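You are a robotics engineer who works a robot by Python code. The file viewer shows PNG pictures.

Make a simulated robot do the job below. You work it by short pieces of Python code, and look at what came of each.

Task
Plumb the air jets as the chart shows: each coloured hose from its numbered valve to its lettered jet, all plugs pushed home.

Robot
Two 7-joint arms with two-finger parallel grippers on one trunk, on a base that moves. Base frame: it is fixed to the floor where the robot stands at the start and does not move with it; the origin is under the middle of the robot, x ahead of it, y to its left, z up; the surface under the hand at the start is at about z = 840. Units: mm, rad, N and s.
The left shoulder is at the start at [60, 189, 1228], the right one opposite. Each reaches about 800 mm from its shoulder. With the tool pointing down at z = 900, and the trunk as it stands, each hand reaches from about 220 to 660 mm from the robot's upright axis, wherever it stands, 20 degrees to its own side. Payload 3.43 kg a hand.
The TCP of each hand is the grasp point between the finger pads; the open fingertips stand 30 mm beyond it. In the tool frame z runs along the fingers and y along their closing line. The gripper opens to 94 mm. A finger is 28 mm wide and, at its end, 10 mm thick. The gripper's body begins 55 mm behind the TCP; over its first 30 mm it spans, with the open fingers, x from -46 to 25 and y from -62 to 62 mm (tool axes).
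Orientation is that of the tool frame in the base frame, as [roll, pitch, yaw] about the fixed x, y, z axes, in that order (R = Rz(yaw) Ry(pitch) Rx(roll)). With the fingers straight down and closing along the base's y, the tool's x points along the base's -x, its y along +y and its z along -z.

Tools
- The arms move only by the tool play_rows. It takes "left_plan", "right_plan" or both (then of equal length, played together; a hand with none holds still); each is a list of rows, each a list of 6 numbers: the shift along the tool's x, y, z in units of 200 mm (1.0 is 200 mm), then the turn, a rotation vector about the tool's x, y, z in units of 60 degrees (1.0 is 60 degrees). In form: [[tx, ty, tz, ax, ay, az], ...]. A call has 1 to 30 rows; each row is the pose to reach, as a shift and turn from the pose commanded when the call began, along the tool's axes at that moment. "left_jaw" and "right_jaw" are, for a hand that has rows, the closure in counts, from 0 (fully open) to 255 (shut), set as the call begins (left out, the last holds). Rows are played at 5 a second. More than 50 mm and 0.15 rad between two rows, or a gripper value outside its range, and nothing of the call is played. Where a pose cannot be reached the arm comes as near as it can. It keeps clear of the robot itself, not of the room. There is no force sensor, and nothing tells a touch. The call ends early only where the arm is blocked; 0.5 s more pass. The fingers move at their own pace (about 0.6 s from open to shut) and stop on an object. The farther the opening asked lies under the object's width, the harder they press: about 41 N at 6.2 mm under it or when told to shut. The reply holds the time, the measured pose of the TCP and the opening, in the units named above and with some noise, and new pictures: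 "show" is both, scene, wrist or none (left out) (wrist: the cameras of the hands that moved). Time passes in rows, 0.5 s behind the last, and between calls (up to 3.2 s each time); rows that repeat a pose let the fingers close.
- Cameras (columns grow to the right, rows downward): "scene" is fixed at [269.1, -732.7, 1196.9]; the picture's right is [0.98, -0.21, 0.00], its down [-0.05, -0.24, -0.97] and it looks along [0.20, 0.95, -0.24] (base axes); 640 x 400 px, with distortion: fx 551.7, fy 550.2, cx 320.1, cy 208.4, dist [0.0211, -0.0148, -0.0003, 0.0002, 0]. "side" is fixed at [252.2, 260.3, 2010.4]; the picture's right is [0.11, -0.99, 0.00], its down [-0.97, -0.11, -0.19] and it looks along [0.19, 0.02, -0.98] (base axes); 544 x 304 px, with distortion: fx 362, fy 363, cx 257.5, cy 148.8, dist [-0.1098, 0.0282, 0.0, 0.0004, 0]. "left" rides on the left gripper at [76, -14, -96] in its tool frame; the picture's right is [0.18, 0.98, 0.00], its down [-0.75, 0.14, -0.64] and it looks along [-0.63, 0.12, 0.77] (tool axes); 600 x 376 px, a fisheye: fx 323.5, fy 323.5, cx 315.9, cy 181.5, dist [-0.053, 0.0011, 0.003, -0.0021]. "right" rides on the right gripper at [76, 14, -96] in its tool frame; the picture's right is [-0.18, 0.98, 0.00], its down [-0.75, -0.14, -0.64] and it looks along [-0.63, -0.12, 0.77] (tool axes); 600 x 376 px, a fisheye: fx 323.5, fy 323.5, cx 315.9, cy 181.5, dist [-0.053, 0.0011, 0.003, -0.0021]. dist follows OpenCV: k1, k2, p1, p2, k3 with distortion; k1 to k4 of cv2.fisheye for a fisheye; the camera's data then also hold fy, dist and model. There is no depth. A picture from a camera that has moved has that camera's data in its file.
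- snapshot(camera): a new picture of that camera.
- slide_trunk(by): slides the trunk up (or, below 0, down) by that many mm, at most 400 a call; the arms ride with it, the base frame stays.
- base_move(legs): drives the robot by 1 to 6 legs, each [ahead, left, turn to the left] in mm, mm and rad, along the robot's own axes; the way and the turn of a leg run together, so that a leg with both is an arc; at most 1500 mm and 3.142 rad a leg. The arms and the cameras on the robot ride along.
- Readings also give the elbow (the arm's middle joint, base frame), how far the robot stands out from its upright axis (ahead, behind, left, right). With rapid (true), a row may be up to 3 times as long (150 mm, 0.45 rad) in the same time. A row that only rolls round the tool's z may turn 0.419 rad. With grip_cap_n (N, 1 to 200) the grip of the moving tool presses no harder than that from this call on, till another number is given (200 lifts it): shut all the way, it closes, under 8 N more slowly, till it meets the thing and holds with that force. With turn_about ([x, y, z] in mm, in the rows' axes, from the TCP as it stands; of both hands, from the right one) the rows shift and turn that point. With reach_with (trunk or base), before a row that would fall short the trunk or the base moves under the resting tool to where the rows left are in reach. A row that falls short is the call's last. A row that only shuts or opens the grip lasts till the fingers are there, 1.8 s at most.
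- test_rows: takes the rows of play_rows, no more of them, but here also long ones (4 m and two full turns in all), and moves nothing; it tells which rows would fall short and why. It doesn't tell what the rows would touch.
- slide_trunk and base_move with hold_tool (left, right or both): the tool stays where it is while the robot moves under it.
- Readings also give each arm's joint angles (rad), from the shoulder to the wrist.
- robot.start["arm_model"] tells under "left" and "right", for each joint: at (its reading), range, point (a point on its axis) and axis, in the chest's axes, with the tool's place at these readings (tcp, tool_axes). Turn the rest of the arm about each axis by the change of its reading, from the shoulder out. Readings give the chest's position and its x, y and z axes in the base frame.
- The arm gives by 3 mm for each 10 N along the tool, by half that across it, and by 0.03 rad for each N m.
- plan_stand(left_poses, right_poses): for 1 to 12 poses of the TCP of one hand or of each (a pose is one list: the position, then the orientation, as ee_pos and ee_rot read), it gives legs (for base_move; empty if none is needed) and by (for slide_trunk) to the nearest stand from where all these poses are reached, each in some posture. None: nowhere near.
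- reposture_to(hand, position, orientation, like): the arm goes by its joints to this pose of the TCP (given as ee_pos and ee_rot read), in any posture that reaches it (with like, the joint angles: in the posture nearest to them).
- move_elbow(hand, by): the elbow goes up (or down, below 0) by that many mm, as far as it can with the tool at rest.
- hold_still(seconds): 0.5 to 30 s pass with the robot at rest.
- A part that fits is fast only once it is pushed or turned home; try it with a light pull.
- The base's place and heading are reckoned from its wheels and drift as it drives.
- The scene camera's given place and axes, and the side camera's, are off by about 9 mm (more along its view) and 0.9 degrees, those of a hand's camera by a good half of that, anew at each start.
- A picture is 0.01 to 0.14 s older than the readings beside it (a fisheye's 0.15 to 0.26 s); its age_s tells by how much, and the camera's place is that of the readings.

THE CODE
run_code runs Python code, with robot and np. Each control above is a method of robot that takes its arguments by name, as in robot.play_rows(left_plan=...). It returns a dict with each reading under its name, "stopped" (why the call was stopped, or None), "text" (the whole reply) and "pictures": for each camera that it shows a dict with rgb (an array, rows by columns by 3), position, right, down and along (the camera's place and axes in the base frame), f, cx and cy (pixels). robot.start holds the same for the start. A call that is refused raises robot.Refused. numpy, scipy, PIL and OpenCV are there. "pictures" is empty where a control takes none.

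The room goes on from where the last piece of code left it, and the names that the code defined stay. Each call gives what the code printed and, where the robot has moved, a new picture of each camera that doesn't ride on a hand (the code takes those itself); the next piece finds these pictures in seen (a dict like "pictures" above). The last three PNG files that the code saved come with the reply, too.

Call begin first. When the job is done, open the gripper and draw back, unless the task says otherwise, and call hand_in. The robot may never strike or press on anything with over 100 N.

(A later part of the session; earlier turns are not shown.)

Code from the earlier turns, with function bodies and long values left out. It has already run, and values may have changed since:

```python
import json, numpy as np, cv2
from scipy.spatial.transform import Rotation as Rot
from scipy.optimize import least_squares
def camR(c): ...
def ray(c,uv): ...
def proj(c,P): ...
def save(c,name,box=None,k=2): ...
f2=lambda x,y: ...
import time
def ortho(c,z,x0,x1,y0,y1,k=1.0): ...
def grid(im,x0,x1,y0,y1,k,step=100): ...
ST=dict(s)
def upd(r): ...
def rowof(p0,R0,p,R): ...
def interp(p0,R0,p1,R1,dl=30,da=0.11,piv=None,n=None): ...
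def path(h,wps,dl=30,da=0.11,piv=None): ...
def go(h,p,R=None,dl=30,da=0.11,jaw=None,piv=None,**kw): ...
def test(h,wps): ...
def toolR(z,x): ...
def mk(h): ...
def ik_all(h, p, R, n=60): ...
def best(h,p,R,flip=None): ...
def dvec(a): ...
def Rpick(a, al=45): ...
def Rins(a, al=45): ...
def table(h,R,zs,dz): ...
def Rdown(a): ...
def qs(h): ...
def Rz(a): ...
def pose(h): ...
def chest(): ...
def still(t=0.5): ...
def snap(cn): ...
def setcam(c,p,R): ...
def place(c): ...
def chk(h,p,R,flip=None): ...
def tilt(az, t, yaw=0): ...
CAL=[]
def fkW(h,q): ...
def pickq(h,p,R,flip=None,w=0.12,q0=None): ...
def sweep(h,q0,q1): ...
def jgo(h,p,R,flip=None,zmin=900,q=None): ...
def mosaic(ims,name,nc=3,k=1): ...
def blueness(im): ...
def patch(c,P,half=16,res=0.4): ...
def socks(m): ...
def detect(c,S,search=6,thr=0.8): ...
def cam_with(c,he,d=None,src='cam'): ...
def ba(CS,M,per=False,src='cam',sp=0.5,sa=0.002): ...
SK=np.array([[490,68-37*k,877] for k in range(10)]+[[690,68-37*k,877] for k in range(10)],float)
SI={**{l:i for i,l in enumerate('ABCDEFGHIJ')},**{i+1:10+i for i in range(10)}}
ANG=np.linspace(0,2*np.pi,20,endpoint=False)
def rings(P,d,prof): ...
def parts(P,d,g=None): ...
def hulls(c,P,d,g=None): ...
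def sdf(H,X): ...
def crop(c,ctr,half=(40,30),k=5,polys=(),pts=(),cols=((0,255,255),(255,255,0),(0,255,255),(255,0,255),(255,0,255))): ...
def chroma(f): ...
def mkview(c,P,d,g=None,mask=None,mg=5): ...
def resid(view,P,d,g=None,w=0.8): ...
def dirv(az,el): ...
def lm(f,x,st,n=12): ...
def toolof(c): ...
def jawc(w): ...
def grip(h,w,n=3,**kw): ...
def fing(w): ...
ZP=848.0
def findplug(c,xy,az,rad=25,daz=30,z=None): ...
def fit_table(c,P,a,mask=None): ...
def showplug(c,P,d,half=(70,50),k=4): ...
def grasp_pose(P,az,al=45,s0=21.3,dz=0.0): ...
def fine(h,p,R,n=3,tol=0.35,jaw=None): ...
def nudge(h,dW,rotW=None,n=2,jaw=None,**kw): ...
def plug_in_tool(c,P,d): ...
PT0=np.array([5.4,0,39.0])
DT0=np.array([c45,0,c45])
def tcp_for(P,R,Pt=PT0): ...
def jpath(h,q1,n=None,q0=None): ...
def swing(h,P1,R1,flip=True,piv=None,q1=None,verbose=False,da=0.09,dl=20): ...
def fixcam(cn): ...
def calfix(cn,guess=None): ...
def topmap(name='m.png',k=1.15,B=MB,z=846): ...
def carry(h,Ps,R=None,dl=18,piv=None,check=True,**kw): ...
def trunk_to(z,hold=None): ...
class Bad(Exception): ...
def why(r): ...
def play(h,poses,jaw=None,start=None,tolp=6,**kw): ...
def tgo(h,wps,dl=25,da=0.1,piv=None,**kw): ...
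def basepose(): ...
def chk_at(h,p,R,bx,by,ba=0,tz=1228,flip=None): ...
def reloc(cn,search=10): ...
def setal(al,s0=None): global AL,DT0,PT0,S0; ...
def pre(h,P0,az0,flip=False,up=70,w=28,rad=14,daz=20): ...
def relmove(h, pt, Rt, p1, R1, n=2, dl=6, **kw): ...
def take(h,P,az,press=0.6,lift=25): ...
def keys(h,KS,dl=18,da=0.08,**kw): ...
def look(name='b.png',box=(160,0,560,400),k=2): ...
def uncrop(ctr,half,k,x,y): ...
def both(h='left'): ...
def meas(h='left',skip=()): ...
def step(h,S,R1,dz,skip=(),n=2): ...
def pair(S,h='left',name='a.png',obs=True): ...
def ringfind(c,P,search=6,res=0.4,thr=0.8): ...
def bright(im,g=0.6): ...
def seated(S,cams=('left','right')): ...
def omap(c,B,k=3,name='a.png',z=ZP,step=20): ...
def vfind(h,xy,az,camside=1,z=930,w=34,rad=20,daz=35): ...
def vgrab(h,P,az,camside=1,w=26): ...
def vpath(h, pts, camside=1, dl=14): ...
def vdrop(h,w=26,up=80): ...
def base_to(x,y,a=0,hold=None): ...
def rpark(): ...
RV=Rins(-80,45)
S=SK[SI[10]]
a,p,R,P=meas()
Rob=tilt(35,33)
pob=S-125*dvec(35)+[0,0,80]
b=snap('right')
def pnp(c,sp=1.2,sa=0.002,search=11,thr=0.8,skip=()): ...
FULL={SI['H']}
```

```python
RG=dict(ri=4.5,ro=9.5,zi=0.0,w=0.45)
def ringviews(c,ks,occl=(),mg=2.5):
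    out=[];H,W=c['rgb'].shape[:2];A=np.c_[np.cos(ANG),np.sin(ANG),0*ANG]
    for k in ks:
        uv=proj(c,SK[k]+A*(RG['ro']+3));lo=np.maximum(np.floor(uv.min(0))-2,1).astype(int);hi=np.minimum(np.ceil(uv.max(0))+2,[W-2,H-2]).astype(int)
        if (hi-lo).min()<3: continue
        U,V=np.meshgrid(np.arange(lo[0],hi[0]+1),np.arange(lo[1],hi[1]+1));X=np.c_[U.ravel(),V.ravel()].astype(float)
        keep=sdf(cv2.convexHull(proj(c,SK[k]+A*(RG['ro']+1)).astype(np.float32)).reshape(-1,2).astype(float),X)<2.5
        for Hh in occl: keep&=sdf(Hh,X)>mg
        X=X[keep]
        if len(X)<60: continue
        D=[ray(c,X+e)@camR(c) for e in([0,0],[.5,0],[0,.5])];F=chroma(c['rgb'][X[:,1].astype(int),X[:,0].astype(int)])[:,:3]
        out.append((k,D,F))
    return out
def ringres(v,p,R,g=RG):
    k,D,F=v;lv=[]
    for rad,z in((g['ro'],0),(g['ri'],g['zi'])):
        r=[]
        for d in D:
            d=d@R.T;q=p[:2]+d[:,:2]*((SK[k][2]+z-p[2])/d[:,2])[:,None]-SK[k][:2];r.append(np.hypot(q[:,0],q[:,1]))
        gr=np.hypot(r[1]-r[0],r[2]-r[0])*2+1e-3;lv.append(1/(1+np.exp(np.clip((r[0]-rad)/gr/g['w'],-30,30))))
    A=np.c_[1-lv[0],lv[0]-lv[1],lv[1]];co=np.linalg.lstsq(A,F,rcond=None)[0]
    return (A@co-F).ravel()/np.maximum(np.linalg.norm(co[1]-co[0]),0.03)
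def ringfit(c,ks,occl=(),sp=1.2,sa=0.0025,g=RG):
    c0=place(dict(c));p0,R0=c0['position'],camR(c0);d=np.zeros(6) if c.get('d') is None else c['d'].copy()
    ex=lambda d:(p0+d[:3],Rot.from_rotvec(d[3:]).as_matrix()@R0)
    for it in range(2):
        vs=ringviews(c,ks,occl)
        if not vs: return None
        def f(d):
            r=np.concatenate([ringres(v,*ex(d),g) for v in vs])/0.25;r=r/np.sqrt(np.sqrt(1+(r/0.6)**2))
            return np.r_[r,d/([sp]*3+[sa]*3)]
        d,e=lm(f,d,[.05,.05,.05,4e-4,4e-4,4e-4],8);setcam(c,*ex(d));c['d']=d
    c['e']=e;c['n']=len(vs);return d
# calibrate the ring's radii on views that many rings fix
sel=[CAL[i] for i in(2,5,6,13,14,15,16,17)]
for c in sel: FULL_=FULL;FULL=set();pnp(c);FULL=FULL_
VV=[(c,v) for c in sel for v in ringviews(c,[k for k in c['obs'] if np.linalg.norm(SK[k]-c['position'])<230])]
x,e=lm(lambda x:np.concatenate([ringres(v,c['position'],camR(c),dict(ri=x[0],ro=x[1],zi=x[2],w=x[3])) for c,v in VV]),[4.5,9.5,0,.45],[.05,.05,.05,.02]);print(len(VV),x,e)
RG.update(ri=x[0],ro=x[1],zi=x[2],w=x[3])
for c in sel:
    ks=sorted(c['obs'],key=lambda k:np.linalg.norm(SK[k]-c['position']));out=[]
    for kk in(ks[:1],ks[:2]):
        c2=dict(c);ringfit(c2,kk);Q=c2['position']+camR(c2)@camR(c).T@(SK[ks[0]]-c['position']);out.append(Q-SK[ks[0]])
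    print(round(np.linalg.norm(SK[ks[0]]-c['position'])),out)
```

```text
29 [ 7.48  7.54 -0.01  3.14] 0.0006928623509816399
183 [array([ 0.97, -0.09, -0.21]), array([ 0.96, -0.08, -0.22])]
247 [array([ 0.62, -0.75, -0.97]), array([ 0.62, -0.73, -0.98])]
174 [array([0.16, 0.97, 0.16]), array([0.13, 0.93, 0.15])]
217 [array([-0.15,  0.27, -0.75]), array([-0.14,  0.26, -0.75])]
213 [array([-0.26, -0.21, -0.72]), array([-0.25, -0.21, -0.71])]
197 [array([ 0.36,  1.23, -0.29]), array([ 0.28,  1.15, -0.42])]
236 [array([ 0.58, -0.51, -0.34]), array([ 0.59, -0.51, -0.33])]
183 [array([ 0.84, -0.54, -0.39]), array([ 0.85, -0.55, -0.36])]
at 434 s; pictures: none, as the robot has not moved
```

```python
RG.update(ri=4.5,ro=9.5,zi=0.0,w=0.45)
def ringres(v,p,R,g=RG):
    k,D,F=v;lv=[]
    for rad,z in((g['ro'],0),(g['ri'],g['zi'])):
        r=[]
        for d in D:
            d=d@R.T;q=p[:2]+d[:,:2]*((SK[k][2]+z-p[2])/d[:,2])[:,None]-SK[k][:2];r.append(np.hypot(q[:,0],q[:,1]))
        gr=np.hypot(r[1]-r[0],r[2]-r[0])*2+1e-3;lv.append(1/(1+np.exp(np.clip((r[0]-rad)/gr/g['w'],-30,30))))
    A=np.c_[1-lv[0],lv[0]-lv[1],lv[1]];co=np.linalg.lstsq(A,F,rcond=None)[0]
    return (A@co-F).ravel()/max(2*np.linalg.norm(F.std(0)),0.05)
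VV=[(c,v) for c in sel for v in ringviews(c,[k for k in c['obs'] if np.linalg.norm(SK[k]-c['position'])<230])]
for nm,sub in(('jet',[w for w in VV if w[1][0]<10]),('valve',[w for w in VV if w[1][0]>=10]),('all',VV)):
    x,e=lm(lambda x:np.concatenate([ringres(v,c['position'],camR(c),dict(ri=x[0],ro=x[1],zi=x[2],w=x[3])) for c,v in sub]),[4.5,9.5,0,.45],[.05,.05,.05,.02]);print(nm,len(sub),x,e)
RG.update(ri=x[0],ro=x[1],zi=x[2],w=x[3])
for c in sel:
    ks=sorted(c['obs'],key=lambda k:np.linalg.norm(SK[k]-c['position']));out=[]
    for kk in(ks[:1],ks[:2]):
        c2=dict(c);ringfit(c2,kk);Q=c2['position']+camR(c2)@camR(c).T@(SK[ks[0]]-c['position']);out.append(Q-SK[ks[0]])
    print(round(np.linalg.norm(SK[ks[0]]-c['position'])),out)
def occl_own(c):
    p,R=toolof(c);H=hulls(c,p+R@(PT0+DT0),R@DT0)[:2];w=12.3
    for sg in(-1,1):
        for z0,z1,t in((5,30.5,11),(-55,9,17)):
            pts=np.array([[x,sg*y,z] for x in(-14.5,14.5) for y in(w/2-1,w/2+t) for z in(z0,z1)])@R.T+p
            H.append(cv2.convexHull(proj(c,pts).astype(np.float32)).reshape(-1,2).astype(float))
    return H
a=snap('left');pnp(a);print(toolof(a)[0]+toolof(a)[1]@PT0-S)
for ks in([19],[18,19],[17,18,19]):
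    a2=dict(a);ringfit(a2,ks,occl_own(a2));p,R=toolof(a2);print(ks,p+R@PT0-S,a2['e'],a2['n'])
b=snap('right');pnp(b);P=p+R@PT0;d=R@DT0
mosaic([bright(crop(a2,proj(a2,P)[0]+[0,-20],(75,70),4,occl_own(a2),proj(a2,SK[17:20])),.8),bright(crop(b,proj(b,P)[0]+[0,10],(37,34),8,hulls(b,P,d)[:2],proj(b,S)),.8)],'a.png',2)
```

```text
jet 23 [ 4.84 10.01  0.    0.91] 0.03323760780761987
valve 6 [ 5.26  9.06 -0.06  0.84] 0.030197320279772937
all 29 [ 4.91  9.81 -0.02  0.95] 0.045014128566273987
183 [array([ 1.42,  0.  , -1.87]), array([ 0.34,  0.05, -0.45])]
247 [array([-2.43, -0.24,  1.94]), array([-1.65, -0.03,  1.31])]
174 [array([-4.05,  0.6 ,  2.78]), array([-1.4 ,  0.37,  0.94])]
217 [array([ 0.51, -0.08, -1.29]), array([ 0.03, -0.02,  0.1 ])]
213 [array([ 1.24, -0.06, -1.2 ]), array([ 0.31,  0.04, -0.31])]
197 [array([ 0.61, -0.05, -0.46]), array([ 0.18,  0.01, -0.17])]
236 [array([-2.71,  0.05,  2.39]), array([-1.37, -0.15,  1.19])]
183 [array([-2.35,  2.38,  2.46]), array([-1.03,  1.12,  1.07])]
[ 0.48 -2.02 16.42]
[19] [-0.88  2.91 18.5 ] 0.2440760055127579 1
[18, 19] [-0.55  0.64 17.68] 0.26706750383955064 2
[17, 18, 19] [-0.22 -0.74 16.93] 0.26279091580544206 3
at 434 s; pictures: a.png
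```

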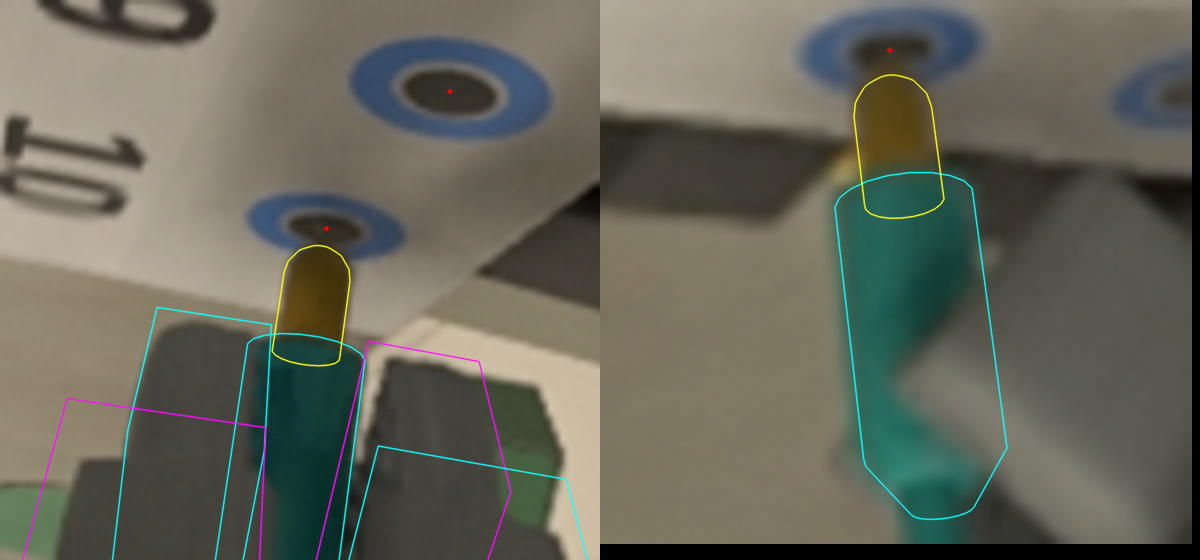

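```python
def ringfit(c,ks,occl=(),sp=1.3,sa=0.0025):
    c0=place(dict(c));p0,R0=c0['position'],camR(c0);d=np.r_[np.zeros(6) if c.get('d') is None else c['d'][:6],5.1,9.4]
    ex=lambda d:(p0+d[:3],Rot.from_rotvec(d[3:6]).as_matrix()@R0)
    for it in range(2):
        vs=ringviews(c,ks,occl)
        if not vs: return None
        def f(d):
            r=np.concatenate([ringres(v,*ex(d),dict(ri=d[6],ro=d[7],zi=0,w=0.85)) for v in vs])/0.12;r=r/np.sqrt(np.sqrt(1+(r/0.8)**2))
            return np.r_[r,d[:6]/([sp]*3+[sa]*3),(d[6:]-[5.1,9.5])/0.7]
        d,e=lm(f,d,[.05,.05,.05,4e-4,4e-4,4e-4,.05,.05],10);setcam(c,*ex(d));c['d']=d[:6]
    c['e']=e;c['n']=len(vs);c['rad']=d[6:];return d
for c in sel:
    ks=sorted(c['obs'],key=lambda k:np.linalg.norm(SK[k]-c['position']));out=[]
    for kk in(ks[:2],ks[:3]):
        c2=dict(c);ringfit(c2,kk);Q=c2['position']+camR(c2)@camR(c).T@(SK[ks[0]]-c['position']);out.append(Q-SK[ks[0]])
    print(round(np.linalg.norm(SK[ks[0]]-c['position'])),out)
for rep in range(2):
  a=snap('left');pnp(a)
  for ks in([18,19],[17,18,19]):
    t0=time.time();a2=dict(a);ringfit(a2,ks,occl_own(a2));p,R=toolof(a2);print(ks,p+R@PT0-S,a2['e'],a2['n'],a2['rad'],time.time()-t0)
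P=p+R@PT0;d=R@DT0
mosaic([bright(crop(a2,proj(a2,P)[0]+[0,-35],(100,90),3,hulls(a2,P,d)[:2],proj(a2,SK[17:20])),.8),bright(crop(b,proj(b,P)[0]+[0,10],(37,34),8,hulls(b,P,d)[:2],proj(b,S)),.8)],'a.png',2)
```

```text
183 [array([ 0.12,  0.01, -0.15]), array([ 0.04,  0.01, -0.04])]
247 [array([ 0.05, -0.05, -0.03]), array([-0.39, -0.03,  0.35])]
174 [array([-0.01,  0.01,  0.02]), array([ 0.09, -0.01, -0.04])]
217 [array([-0.18, -0.07,  0.69]), array([-0.04, -0.03,  0.25])]
213 [array([ 0.05,  0.03, -0.06]), array([-0.04,  0.03,  0.01])]
197 [array([ 0.04,  0.  , -0.08]), array([-0.09, -0.  ,  0.03])]
236 [array([ 0.07, -0.04, -0.05]), array([-0.09, -0.05,  0.08])]
183 [array([ 0.64, -0.83, -0.7 ]), array([-0.44,  0.36,  0.45])]
[18, 19] [ 0.39 -2.13 16.24] 0.25187929000712544 2 [5.31 9.08] 0.40103983879089355
[17, 18, 19] [ 0.02 -0.81 16.91] 0.24759649715062035 3 [5.36 9.21] 0.555042028427124
[18, 19] [ 0.45 -2.29 16.16] 0.259407173448185 2 [5.31 9.06] 0.456681489944458
[17, 18, 19] [ 0.03 -0.83 16.91] 0.2562047451151647 3 [5.36 9.21] 0.5588884353637695
at 434 s; pictures: a.png
```

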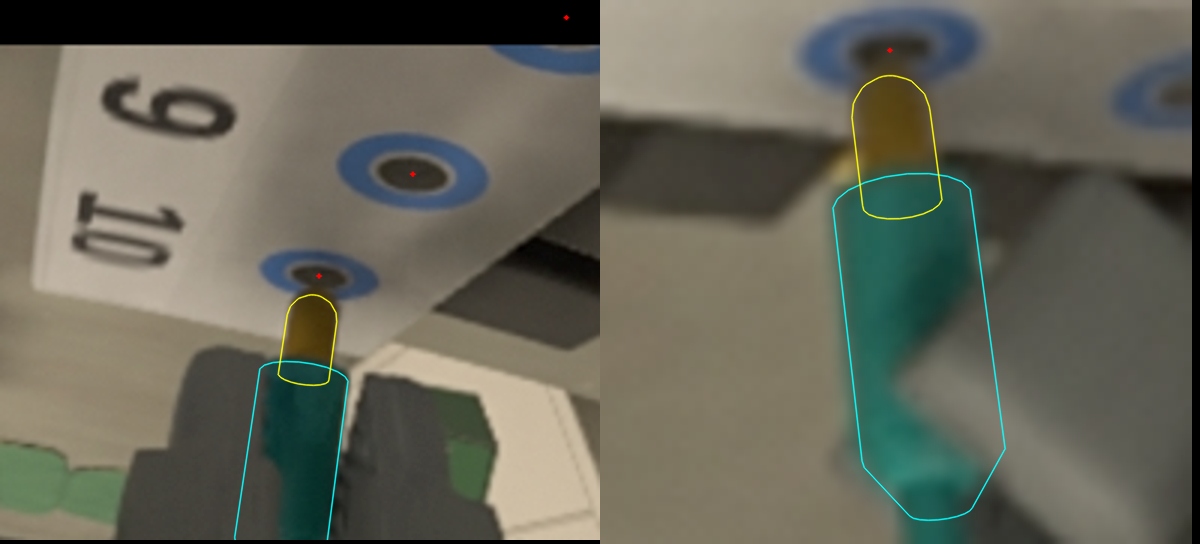

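```python
def meas(h='left',skip=()):
    a=snap(h);pnp(a,skip=skip)
    ks=[k for k in range(20) if k not in FULL and k not in skip and np.linalg.norm(SK[k]-a['position'])<260 and (SK[k]-a['position'])@a['along']>30 and (a['position'][2]-877)/np.linalg.norm(SK[k]-a['position'])>0.13]
    if ks: ringfit(a,ks,occl_own(a))
    p,R=toolof(a);return a,p,R,p+R@PT0
def pair(S,h='left',name='a.png',obs=True):
    a,p,R,P=meas(h);d=R@DT0;ims=[crop(a,proj(a,P)[0]+[0,5],(60,55),5,hulls(a,P,d)[:2],proj(a,S))]
    if obs:
        b=snap('right' if h=='left' else 'left');pnp(b);ims.append(crop(b,proj(b,P)[0]+[0,5],(37,34),8,hulls(b,P,d)[:2],proj(b,S)))
    ims=[bright(i,.75) for i in ims]
    if name: mosaic(ims,name,2)
    return ims
def push(S,cmd,steps,h='left'):
    for dz in steps:
        nudge(h,[0,0,dz],tolp=9);cmd+=dz;a,p,R,P=meas(h)
        print('cmd %.1f'%cmd,'cam',P-S,'tilt',(R@DT0)[:2]*57.3,a.get('n'))
    return cmd
PT0=PT0+0.9*DT0
a,p,R,P=meas();print(P-S)
cmd=push(S,(P-S)[2],[-3,-3])
pair(S);
```

```text
[ 0.07 -0.64 16.09]
cmd 13.1 cam [ 0.25 -0.92 15.03] tilt [ 0.1  -0.39] 3
cmd 10.1 cam [ 0.12 -1.27 11.02] tilt [ 0.25 -0.56] 3
at 435 s; pictures: scene, side, a.png
```

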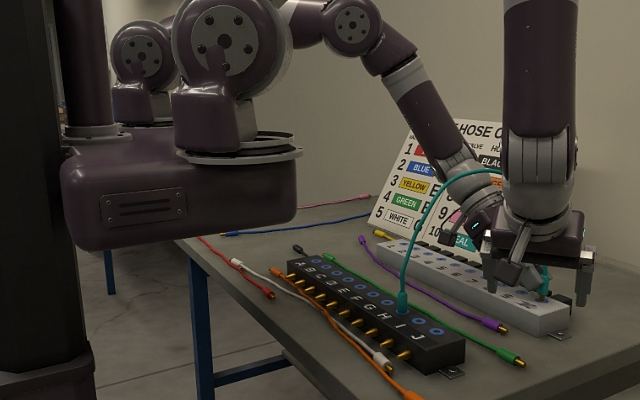

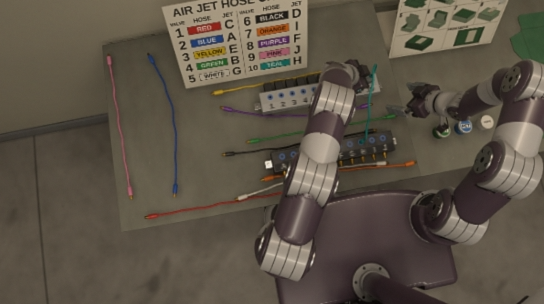

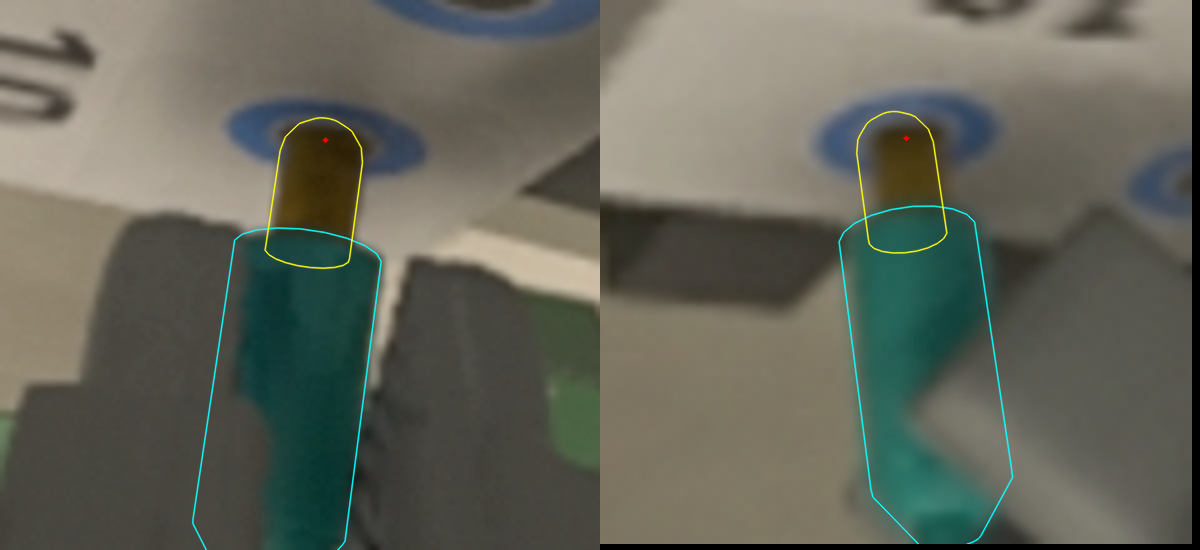

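```python
cmd=push(S,cmd,[-4,-4,-3,-2.5,-2.5]);i1=pair(S,name=None)
cmd=push(S,cmd,[6,2,2]);mosaic(i1+pair(S,name=None),'a.png',2)
```

```text
cmd 6.1 cam [ 0.18 -1.23  9.49] tilt [ 0.23 -0.7 ] 3
cmd 2.1 cam [ 0.19 -1.2   5.76] tilt [ 0.17 -0.87] 3
cmd -0.9 cam [ 0.24 -1.25  4.36] tilt [ 0.23 -0.96] 3
cmd -3.4 cam [ 0.33 -1.12  2.44] tilt [ 0.25 -1.11] 3
cmd -5.9 cam [ 0.4  -1.34 -0.28] tilt [ 0.41 -1.05] 3
cmd 0.1 cam [ 0.3  -1.12 -0.24] tilt [ 0.21 -0.86] 3
cmd 2.1 cam [ 0.31 -1.19 -0.23] tilt [ 0.2  -0.43] 2
cmd 4.1 cam [ 0.29 -1.14 -0.1 ] tilt [ 0.13 -0.05] 2
at 440 s; pictures: scene, side, a.png
```

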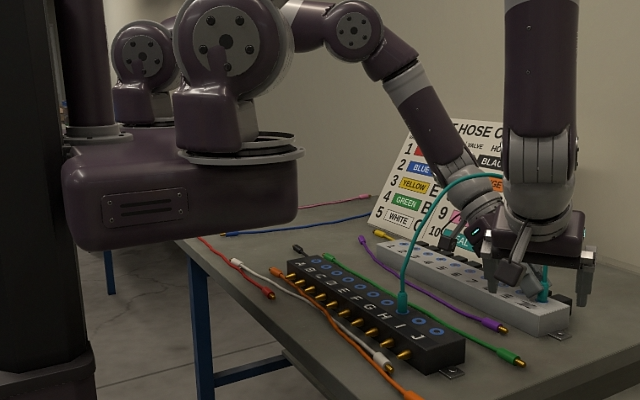

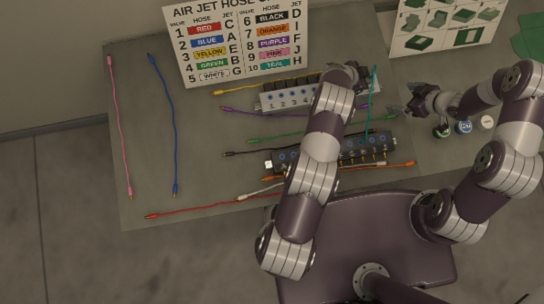

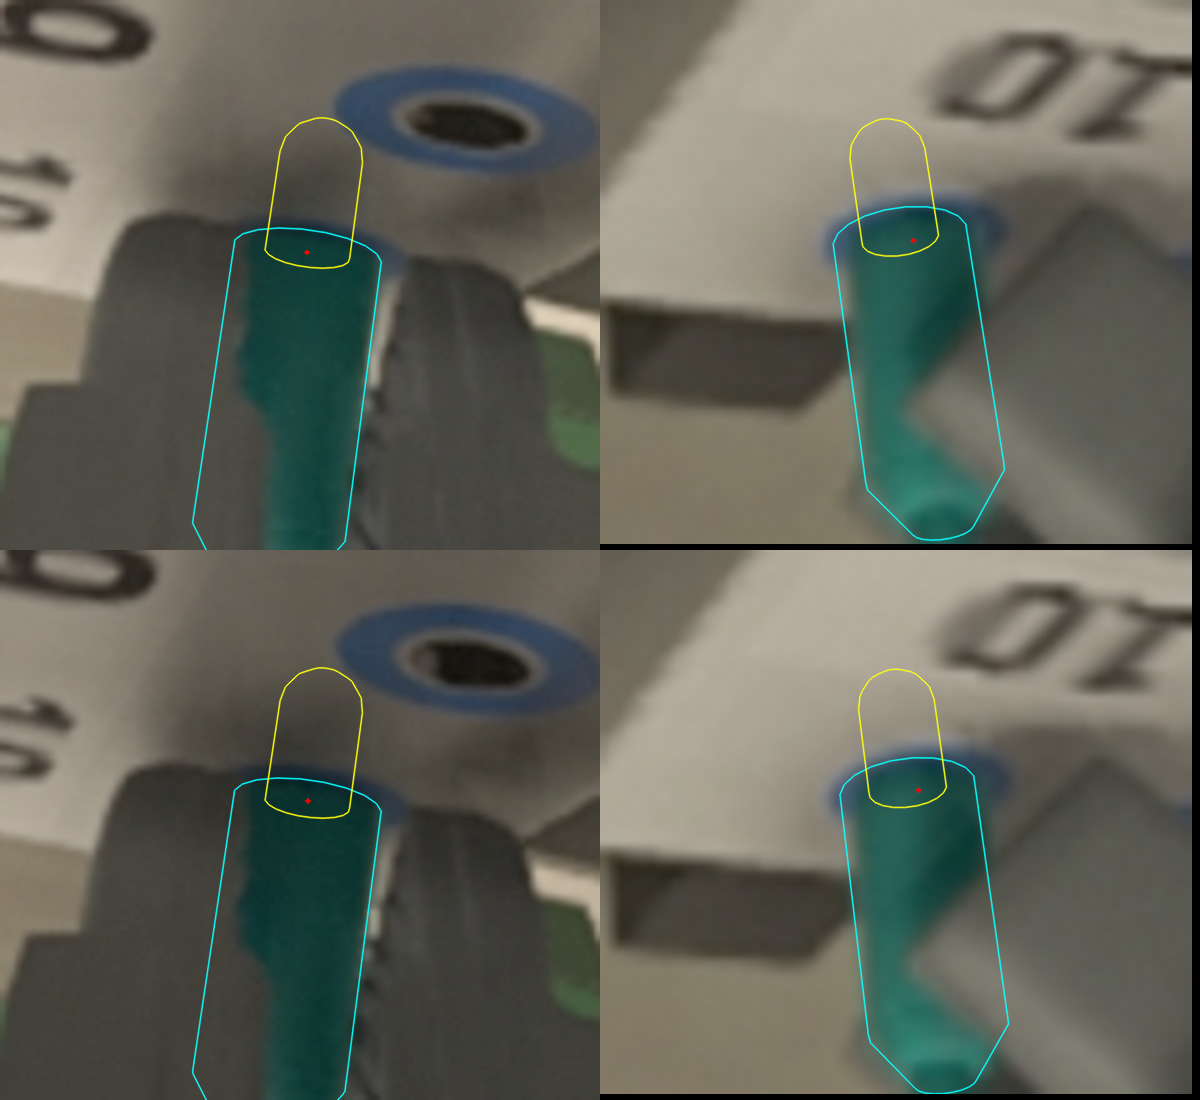

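```python
cmd=push(S,cmd,[-10,-3,9,4,3]);cmd=push(S,cmd,[-11,3])
grip('left',21,2);p,R=pose('left');tgo('left',[(p-R[:,2]*35+[0,0,4],R)],dl=10);still(.5)
FULL.add(SI[10]);mosaic(seated(S),'a.png',2)
tgo('left',[(p-R[:,2]*110+[0,0,40],R)]);tgo('right',[(pob+[-20,-70,110],Rob)]);rpark()
```

```text
Traceback (most recent call last):
  File "code70", line 2, in <module>
    cmd=push(S,cmd,[-10,-3,9,4,3]);cmd=push(S,cmd,[-11,3])
  File "code68", line 16, in push
    nudge(h,[0,0,dz],tolp=9);cmd+=dz;a,p,R,P=meas(h)
    ~~~~~^^^^^^^^^^^^^^^^^^^
  File "code20", line 9, in nudge
    return play(h,interp(p,R,p+np.array(dW,float),R1,n=n),jaw,**kw)
  File "code33", line 12, in play
    if r.get('stopped') or e>tolp or ea>0.06: raise Bad('off %.1f %.3f q=%s %s'%(e,ea,qs(h),why(r)))
                                              ^^^^^^^^^^^^^^^^^^^^^^^^^^^^^^^^^^^^^^^^^^^^^^^^^^^^^^
Bad: off 9.8 0.015 q=[-0.49  1.26  0.23  1.11  1.6   0.6  -2.33]
at 441 s; pictures: scene, side
```

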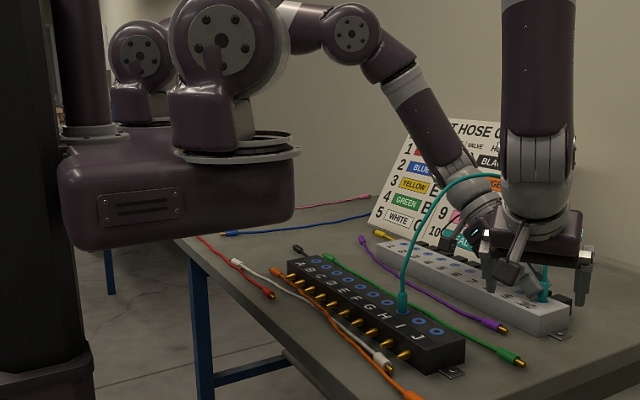

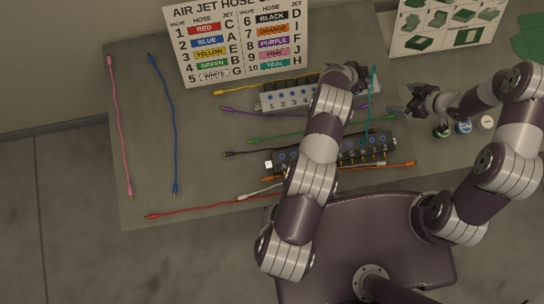

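```python
def push(S,cmd,steps,h='left'):
    for dz in steps:
        nudge(h,[0,0,dz],tolp=25);cmd+=dz;a,p,R,P=meas(h)
        print('cmd %.1f'%cmd,'cam',P-S,'tilt',(R@DT0)[:2]*57.3,a.get('n'))
    return cmd
cmd=-5.9
cmd=push(S,cmd,[-3,9,4,3]);cmd=push(S,cmd,[-11,3])
grip('left',21,2);p,R=pose('left');tgo('left',[(p-R[:,2]*35+[0,0,4],R)],dl=10);still(.5)
FULL.add(SI[10]);mosaic(seated(S),'a.png',2)
tgo('left',[(p-R[:,2]*110+[0,0,40],R)]);tgo('right',[(pob+[-20,-70,110],Rob)]);rpark()
```

```text
cmd -8.9 cam [ 0.5  -1.46 -0.11] tilt [ 0.39 -0.98] 2
cmd 0.1 cam [ 0.57 -1.31 -0.2 ] tilt [ 0.11 -0.57] 2
cmd 4.1 cam [ 0.53 -1.38 -0.09] tilt [ 0.12 -0.14] 2
cmd 7.1 cam [ 0.48 -1.55  6.95] tilt [ 0.19 -0.15] 3
cmd -3.9 cam [ 0.49 -1.31  3.69] tilt [ 0.29 -1.16] 3
cmd -0.9 cam [ 0.51 -1.38  1.57] tilt [ 0.18 -0.9 ] 3
at 453 s; pictures: scene, side, a.png
```

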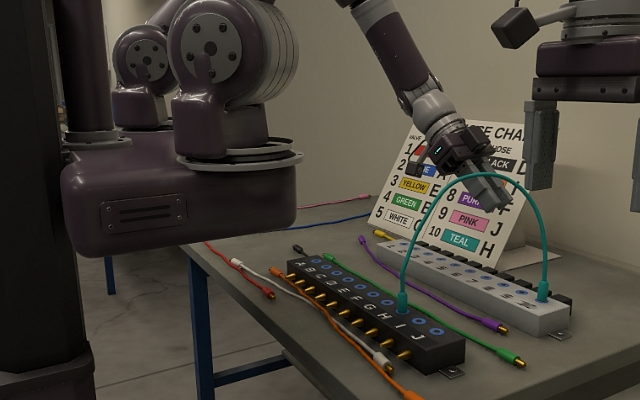

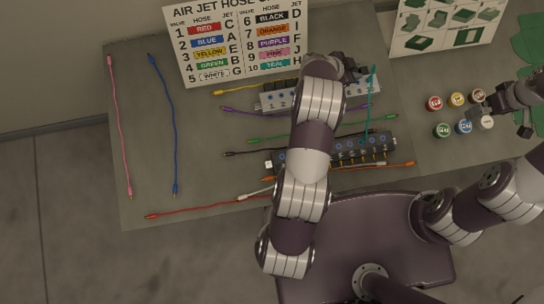

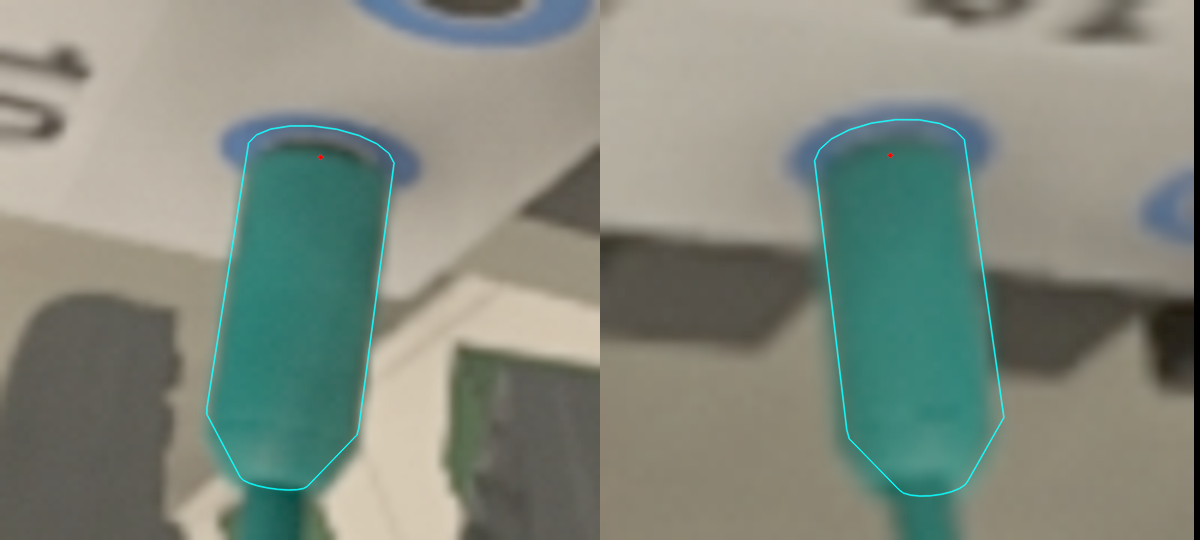

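```python
setal(45);grip('left',26,1)
keys('left',[(S-RV[:,2]*30+[0,0,6],RV)],dl=15);a,p,R,P=meas();print(P-S)
relmove('left',p,R,S+[0,-1.3,3]-RV[:,2]*10-RV@PT0,RV,dl=6);a,p,R,P=meas();print(P-S)
relmove('left',p,R,S+[0,-1.3,3]-RV@PT0,RV,dl=4);a,p,R,P=meas();print(P-S);i1=pair(S,name=None,obs=False)
grip('left',0,3);a,p,R,P=meas();print(P-S,ST['left_opening'])
cmd=push(S,(P-S)[2],[-4,-3,-2,-2]);i2=pair(S,name=None,obs=False);mosaic(i1+i2,'a.png',2)
```

```text
[-4.67 21.86 28.93]
[-1.76  5.8   9.94]
[ 0.01 -0.75  3.65]
[-0.06 -2.37  2.2 ] 12.3
cmd -1.8 cam [-0.01 -2.36  2.19] tilt [ 0.47 -0.44] 2
cmd -4.8 cam [ 0.27 -2.28  0.35] tilt [ 0.49 -0.67] 3
cmd -6.8 cam [ 0.29 -2.25  0.3 ] tilt [ 0.55 -0.74] 3
cmd -8.8 cam [ 0.37 -2.25  0.27] tilt [ 0.51 -1.01] 3
at 462 s; pictures: scene, side, a.png
```

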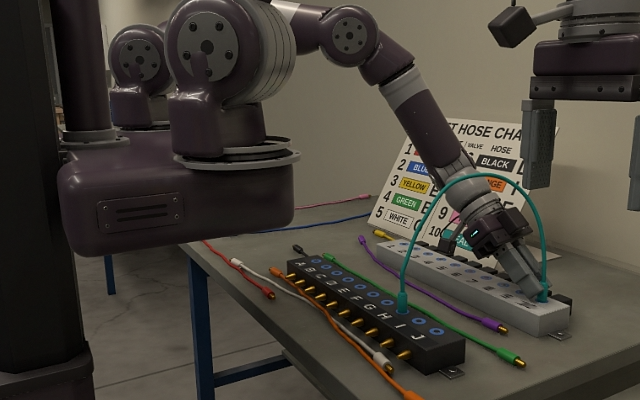

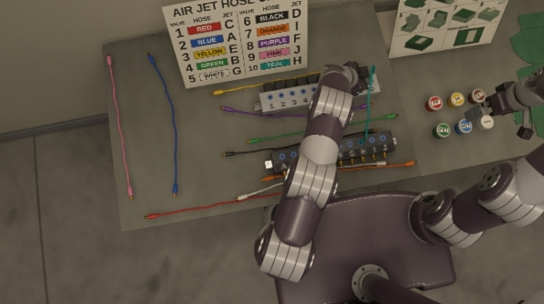

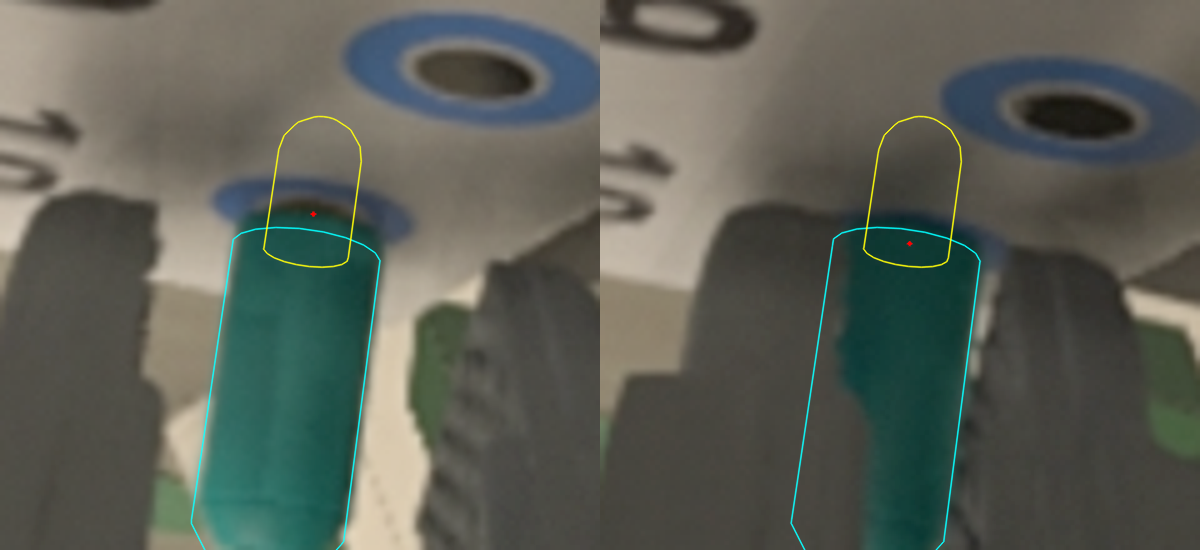

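```python
cmd=push(S,cmd,[8,3.5,-6,2])
grip('left',21,2);p,R=pose('left');tgo('left',[(p-R[:,2]*30+[0,0,4],R)],dl=10);still(.5)
mosaic(seated(S,('left',)),'a.png',1)
tgo('left',[(p-R[:,2]*110+[0,40,40],R)])
jgo('left',(520,120,1120),tilt(0,0),flip=False,zmin=930)
topmap()
```

```text
cmd -0.8 cam [ 0.37 -2.09  0.26] tilt [ 0.46 -0.64] 3
cmd 2.7 cam [ 0.36 -2.15  0.37] tilt [0.43 0.03] 2
cmd -3.3 cam [ 0.38 -2.24  0.45] tilt [ 0.48 -0.04] 2
cmd -1.3 cam [ 0.42 -2.34  0.38] tilt [ 0.39 -0.4 ] 2
at 471 s; pictures: scene, side, a.png, m.png
```

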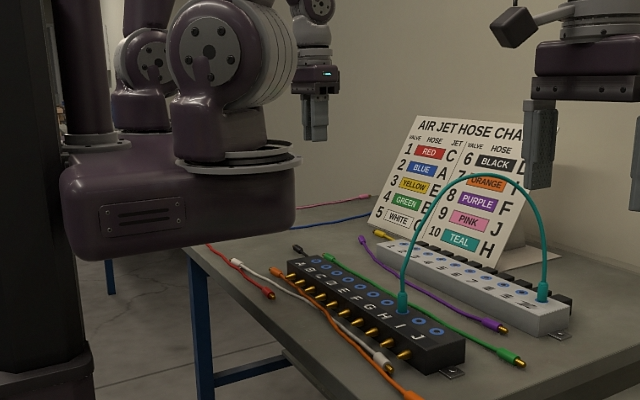

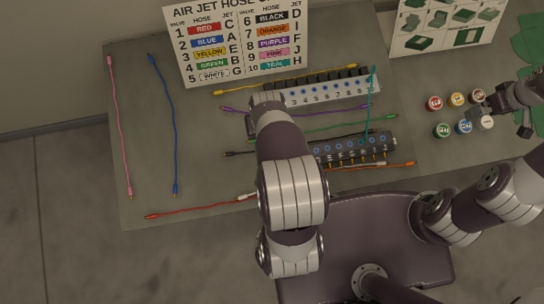

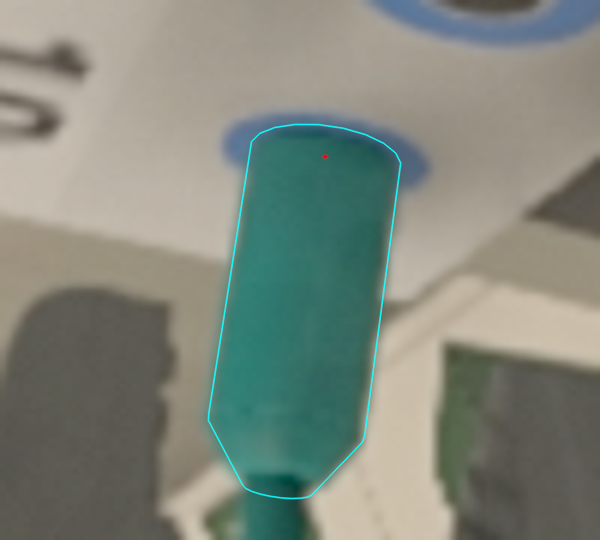

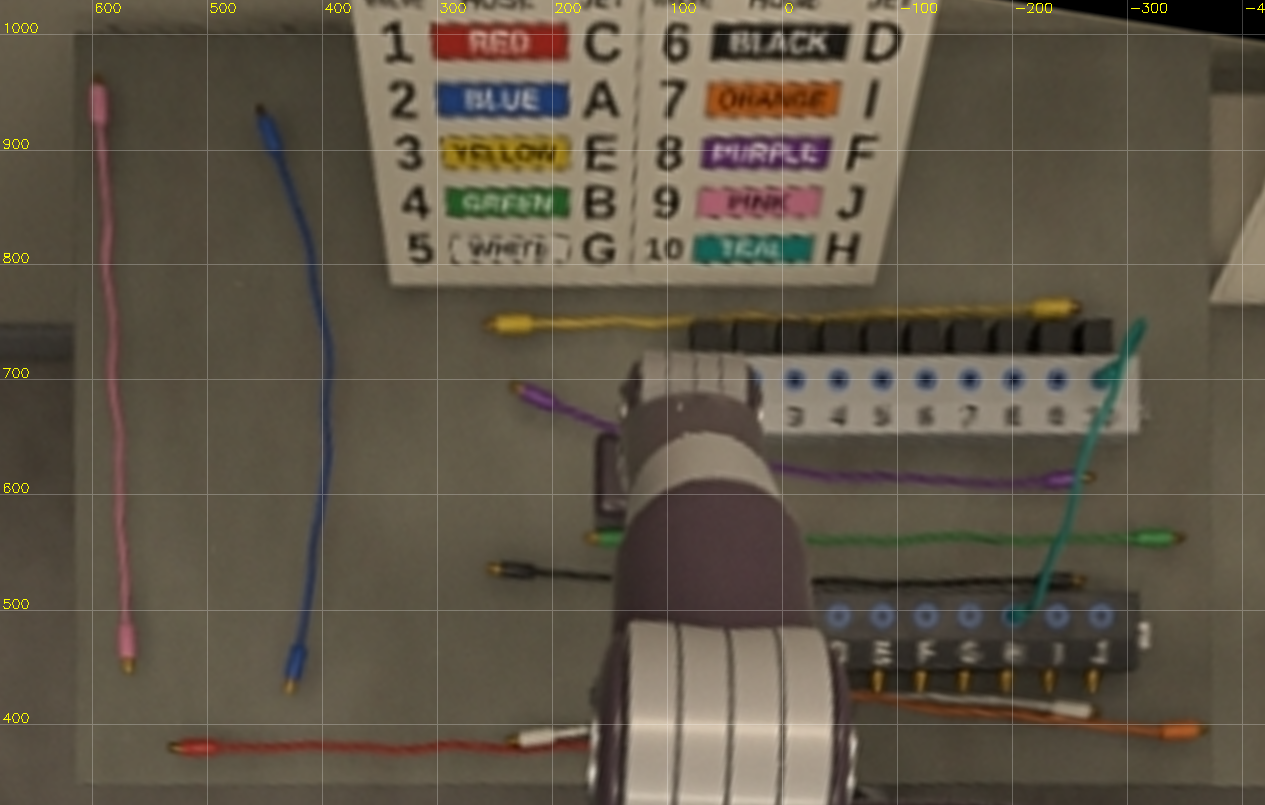

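```python
GR={}
def use(h):
    global AL,S0,PT0,DT0
    AL,S0,PT0,DT0=GR[h]
def setgrasp(h,al):
    setal(al);GR[h]=(AL,S0,PT0.copy(),DT0.copy())
setgrasp('left',42);setgrasp('right',43)
use('left')
pg,Rg=grasp_pose(np.array([458,572,ZP]),-178,AL,S0)
for bx,by in((195,290),(140,383),(140,300)):
    print(bx,by,[chk_at('left',pg,Rg,bx,by,0,tz,False) for tz in(1228,1300)])
trunk_to(1320)
base_to(188,285)
jgo('left',(500,330,1150),tilt(-50,0),flip=False);still(.5);c=reloc('left');save(c,'a.png',k=1.2)
```

```text
195 290 [(array([ 0.27,  1.05,  0.45,  1.45, -0.19,  0.92, -0.05]), np.float64(0.0416000957238295)), (array([ 0.27,  1.48,  0.04,  1.51, -0.21,  0.84, -0.03]), np.float64(0.11697431734891717))]
140 383 [(array([0.02, 1.11, 0.45, 1.24, 0.01, 1.08, 0.01]), np.float64(-0.11645804071861199)), (array([ 0.02,  1.6 , -0.13,  1.4 ,  0.01,  1.  ,  0.  ]), np.float64(-0.03954078649112236))]
140 300 [(array([ 0.21,  1.22,  0.24,  1.35, -0.13,  1.07, -0.07]), np.float64(-0.11251528431503899)), (array([ 0.21,  1.44,  0.26,  1.11, -0.13,  1.07, -0.07]), np.float64(-0.11251528431503899))]
base [186.34 291.79  -0.01] 
reloc n 6 rms 0.02 shift [-0.    2.29  0.19] yaw 0.0019
at 479 s; pictures: scene, side, a.png
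```

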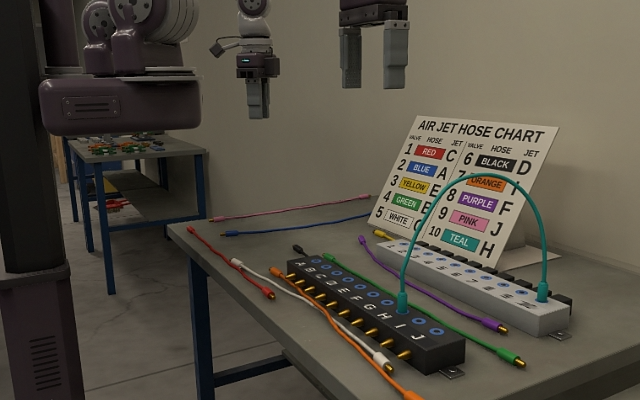

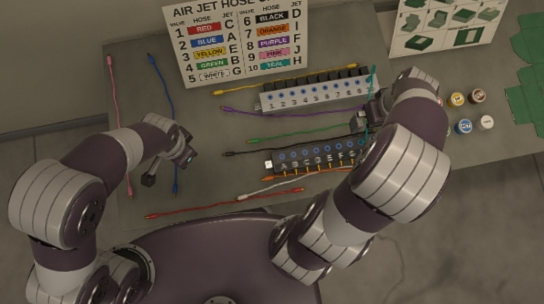

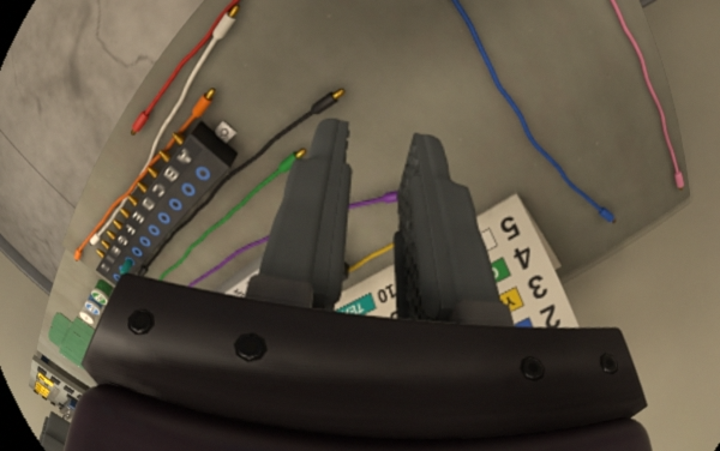

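```python
setgrasp('left',40);use('left');trunk_to(1295)
jgo('left',(480,540,1020),Rdown(180),flip=False)
P,az=pre('left',np.array([458,572.]),-178,flip=False,up=45)
```

```text
found 6.3 [459.36 568.54 848.  ] -177.13679951528746 0.5626435096487878 [ 0.27  1.21  0.22  1.57 -0.19  0.85 -0.04]
at 485 s; pictures: scene, side, a.png
```

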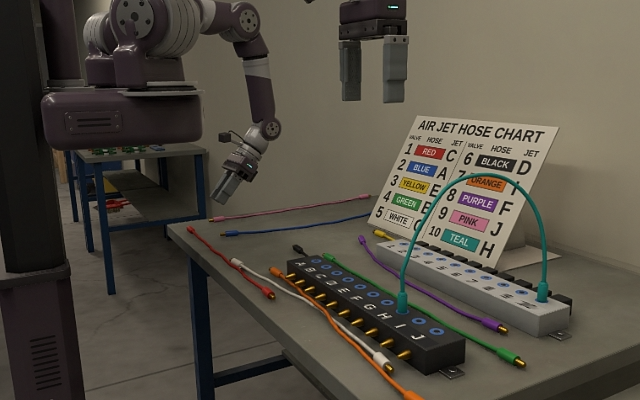

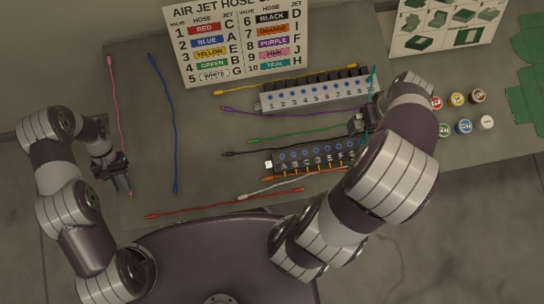

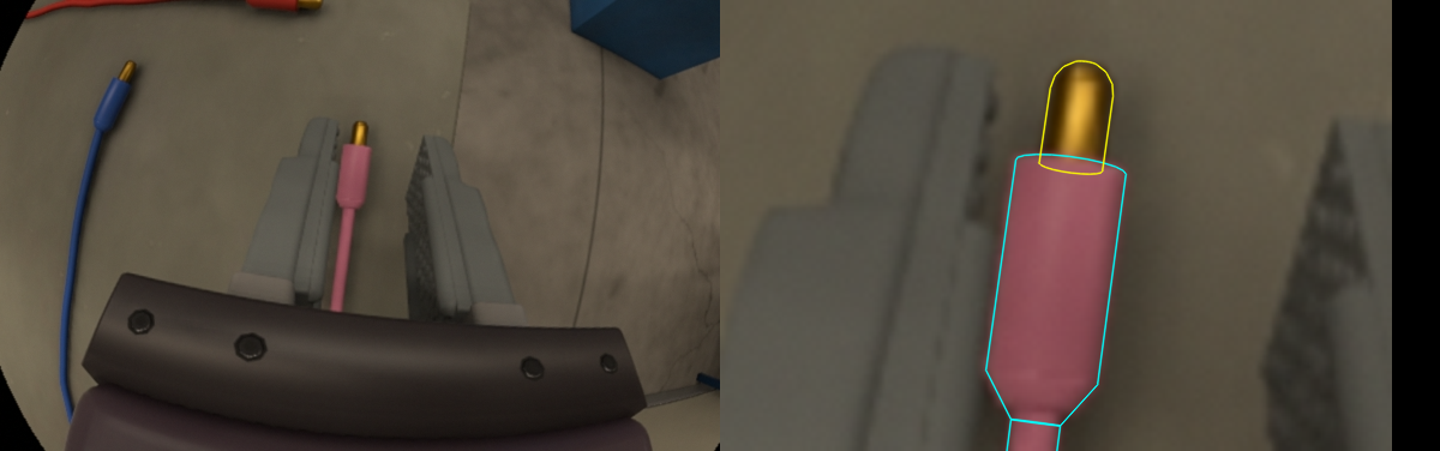

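```python
def fingermask(c,w=12.3,mg=1.5):
    H=occl_own(c)[2:];U,V=np.meshgrid(np.arange(600),np.arange(376));X=np.c_[U.ravel(),V.ravel()]
    m=np.ones(len(X),bool);sub=(X[:,0]>230)&(X[:,0]<400)&(X[:,1]>50)&(X[:,1]<220)
    for Hh in H: m[sub]&=sdf(Hh,X[sub])>mg
    return m.reshape(376,600)
def inhand(h,apply=True):
    global PT0
    c=snap(h);p,R=toolof(c);m=fingermask(c);d=R@DT0
    lim=proj(c,p+R@PT0-8*d)[0][1];m[int(lim):]=False
    x=np.zeros(2);PP=lambda x:p+R@(PT0+x[0]*DT0+[0,x[1],0])
    for it in range(2):
        v=mkview(c,PP(x),d,mask=m,mg=4);x,e=lm(lambda x:resid(v,PP(x),d),x,[.1,.1])
    print('  in hand: axial %.2f lateral %.2f e %.2f'%(*x,e));im=showplug(c,PP(x),d,(70,55))
    if apply and abs(x).max()<3.5:
        PT0=PT0+x[0]*DT0+np.array([0,x[1],0]);GR[h]=(AL,S0,PT0.copy(),DT0.copy())
    return im,x
def take(h,P,az,press=1.5,lift=15):
    setgrasp(h,GR[h][0]);use(h)
    pg,Rg=grasp_pose(P,az,AL,S0);tgo(h,[(pg+[0,0,14],Rg)],dl=18);still(.5);ims=[]
    for dz in(4,-press):
        c=snap(h);P,az,e=fit_table(c,P,np.radians(az));pt,Rt=toolof(c);pg,Rg=grasp_pose(P,az,AL,S0)
        print('  at',P,round(az,1),round(e,2),'tool err',pt-pg);relmove(h,pt,Rt,pg+[0,0,dz],Rg)
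    c=snap(h);pt,Rt=toolof(c);P,az,e=fit_table(c,P,np.radians(az));ims.append(showplug(c,P,dvec(az),(70,55)))
    print('  before closing: err',pt-grasp_pose(P,az,AL,S0)[0],qs(h))
    grip(h,0,3);go(h,pose(h)[0]+[0,0,lift],dl=8);print('  opening',ST[h+'_opening'])
    if not 9<ST[h+'_opening']<15: mosaic(ims+[snap(h)],'a.png',2);raise Bad('grip')
    im,x=inhand(h);mosaic(ims+[im],'a.png',2)
take('left',P,az)
keys('left',[((490,560,940),Rpick(180,15)),((560,555,1050),Rdown(180))]);trunk_to(1400,'left');print(qs('left'))
keys('left',[((640,550,1170),tilt(0,12)),((650,545,1270),tilt(0,25))]);print(qs('left'));still(1)
```

```text
at [458.27 569.18 848.  ] -177.1 0.64 tool err [ 1.07 -0.64 13.28]
  at [458.51 568.43 848.  ] -177.2 0.66 tool err [0.01 0.55 4.25]
  before closing: err [-0.74  0.28 -0.82] [ 0.26  1.35  0.22  1.44 -0.18  0.83 -0.03]
  opening 12.4
  in hand: axial 0.92 lateral 0.39 e 0.81
[ 0.24  0.74  0.33  1.96  0.04  0.11 -0.26]
[ 0.21  0.19  0.2   2.1   0.37  0.25 -0.55]
at 500 s; pictures: scene, side, a.png
```

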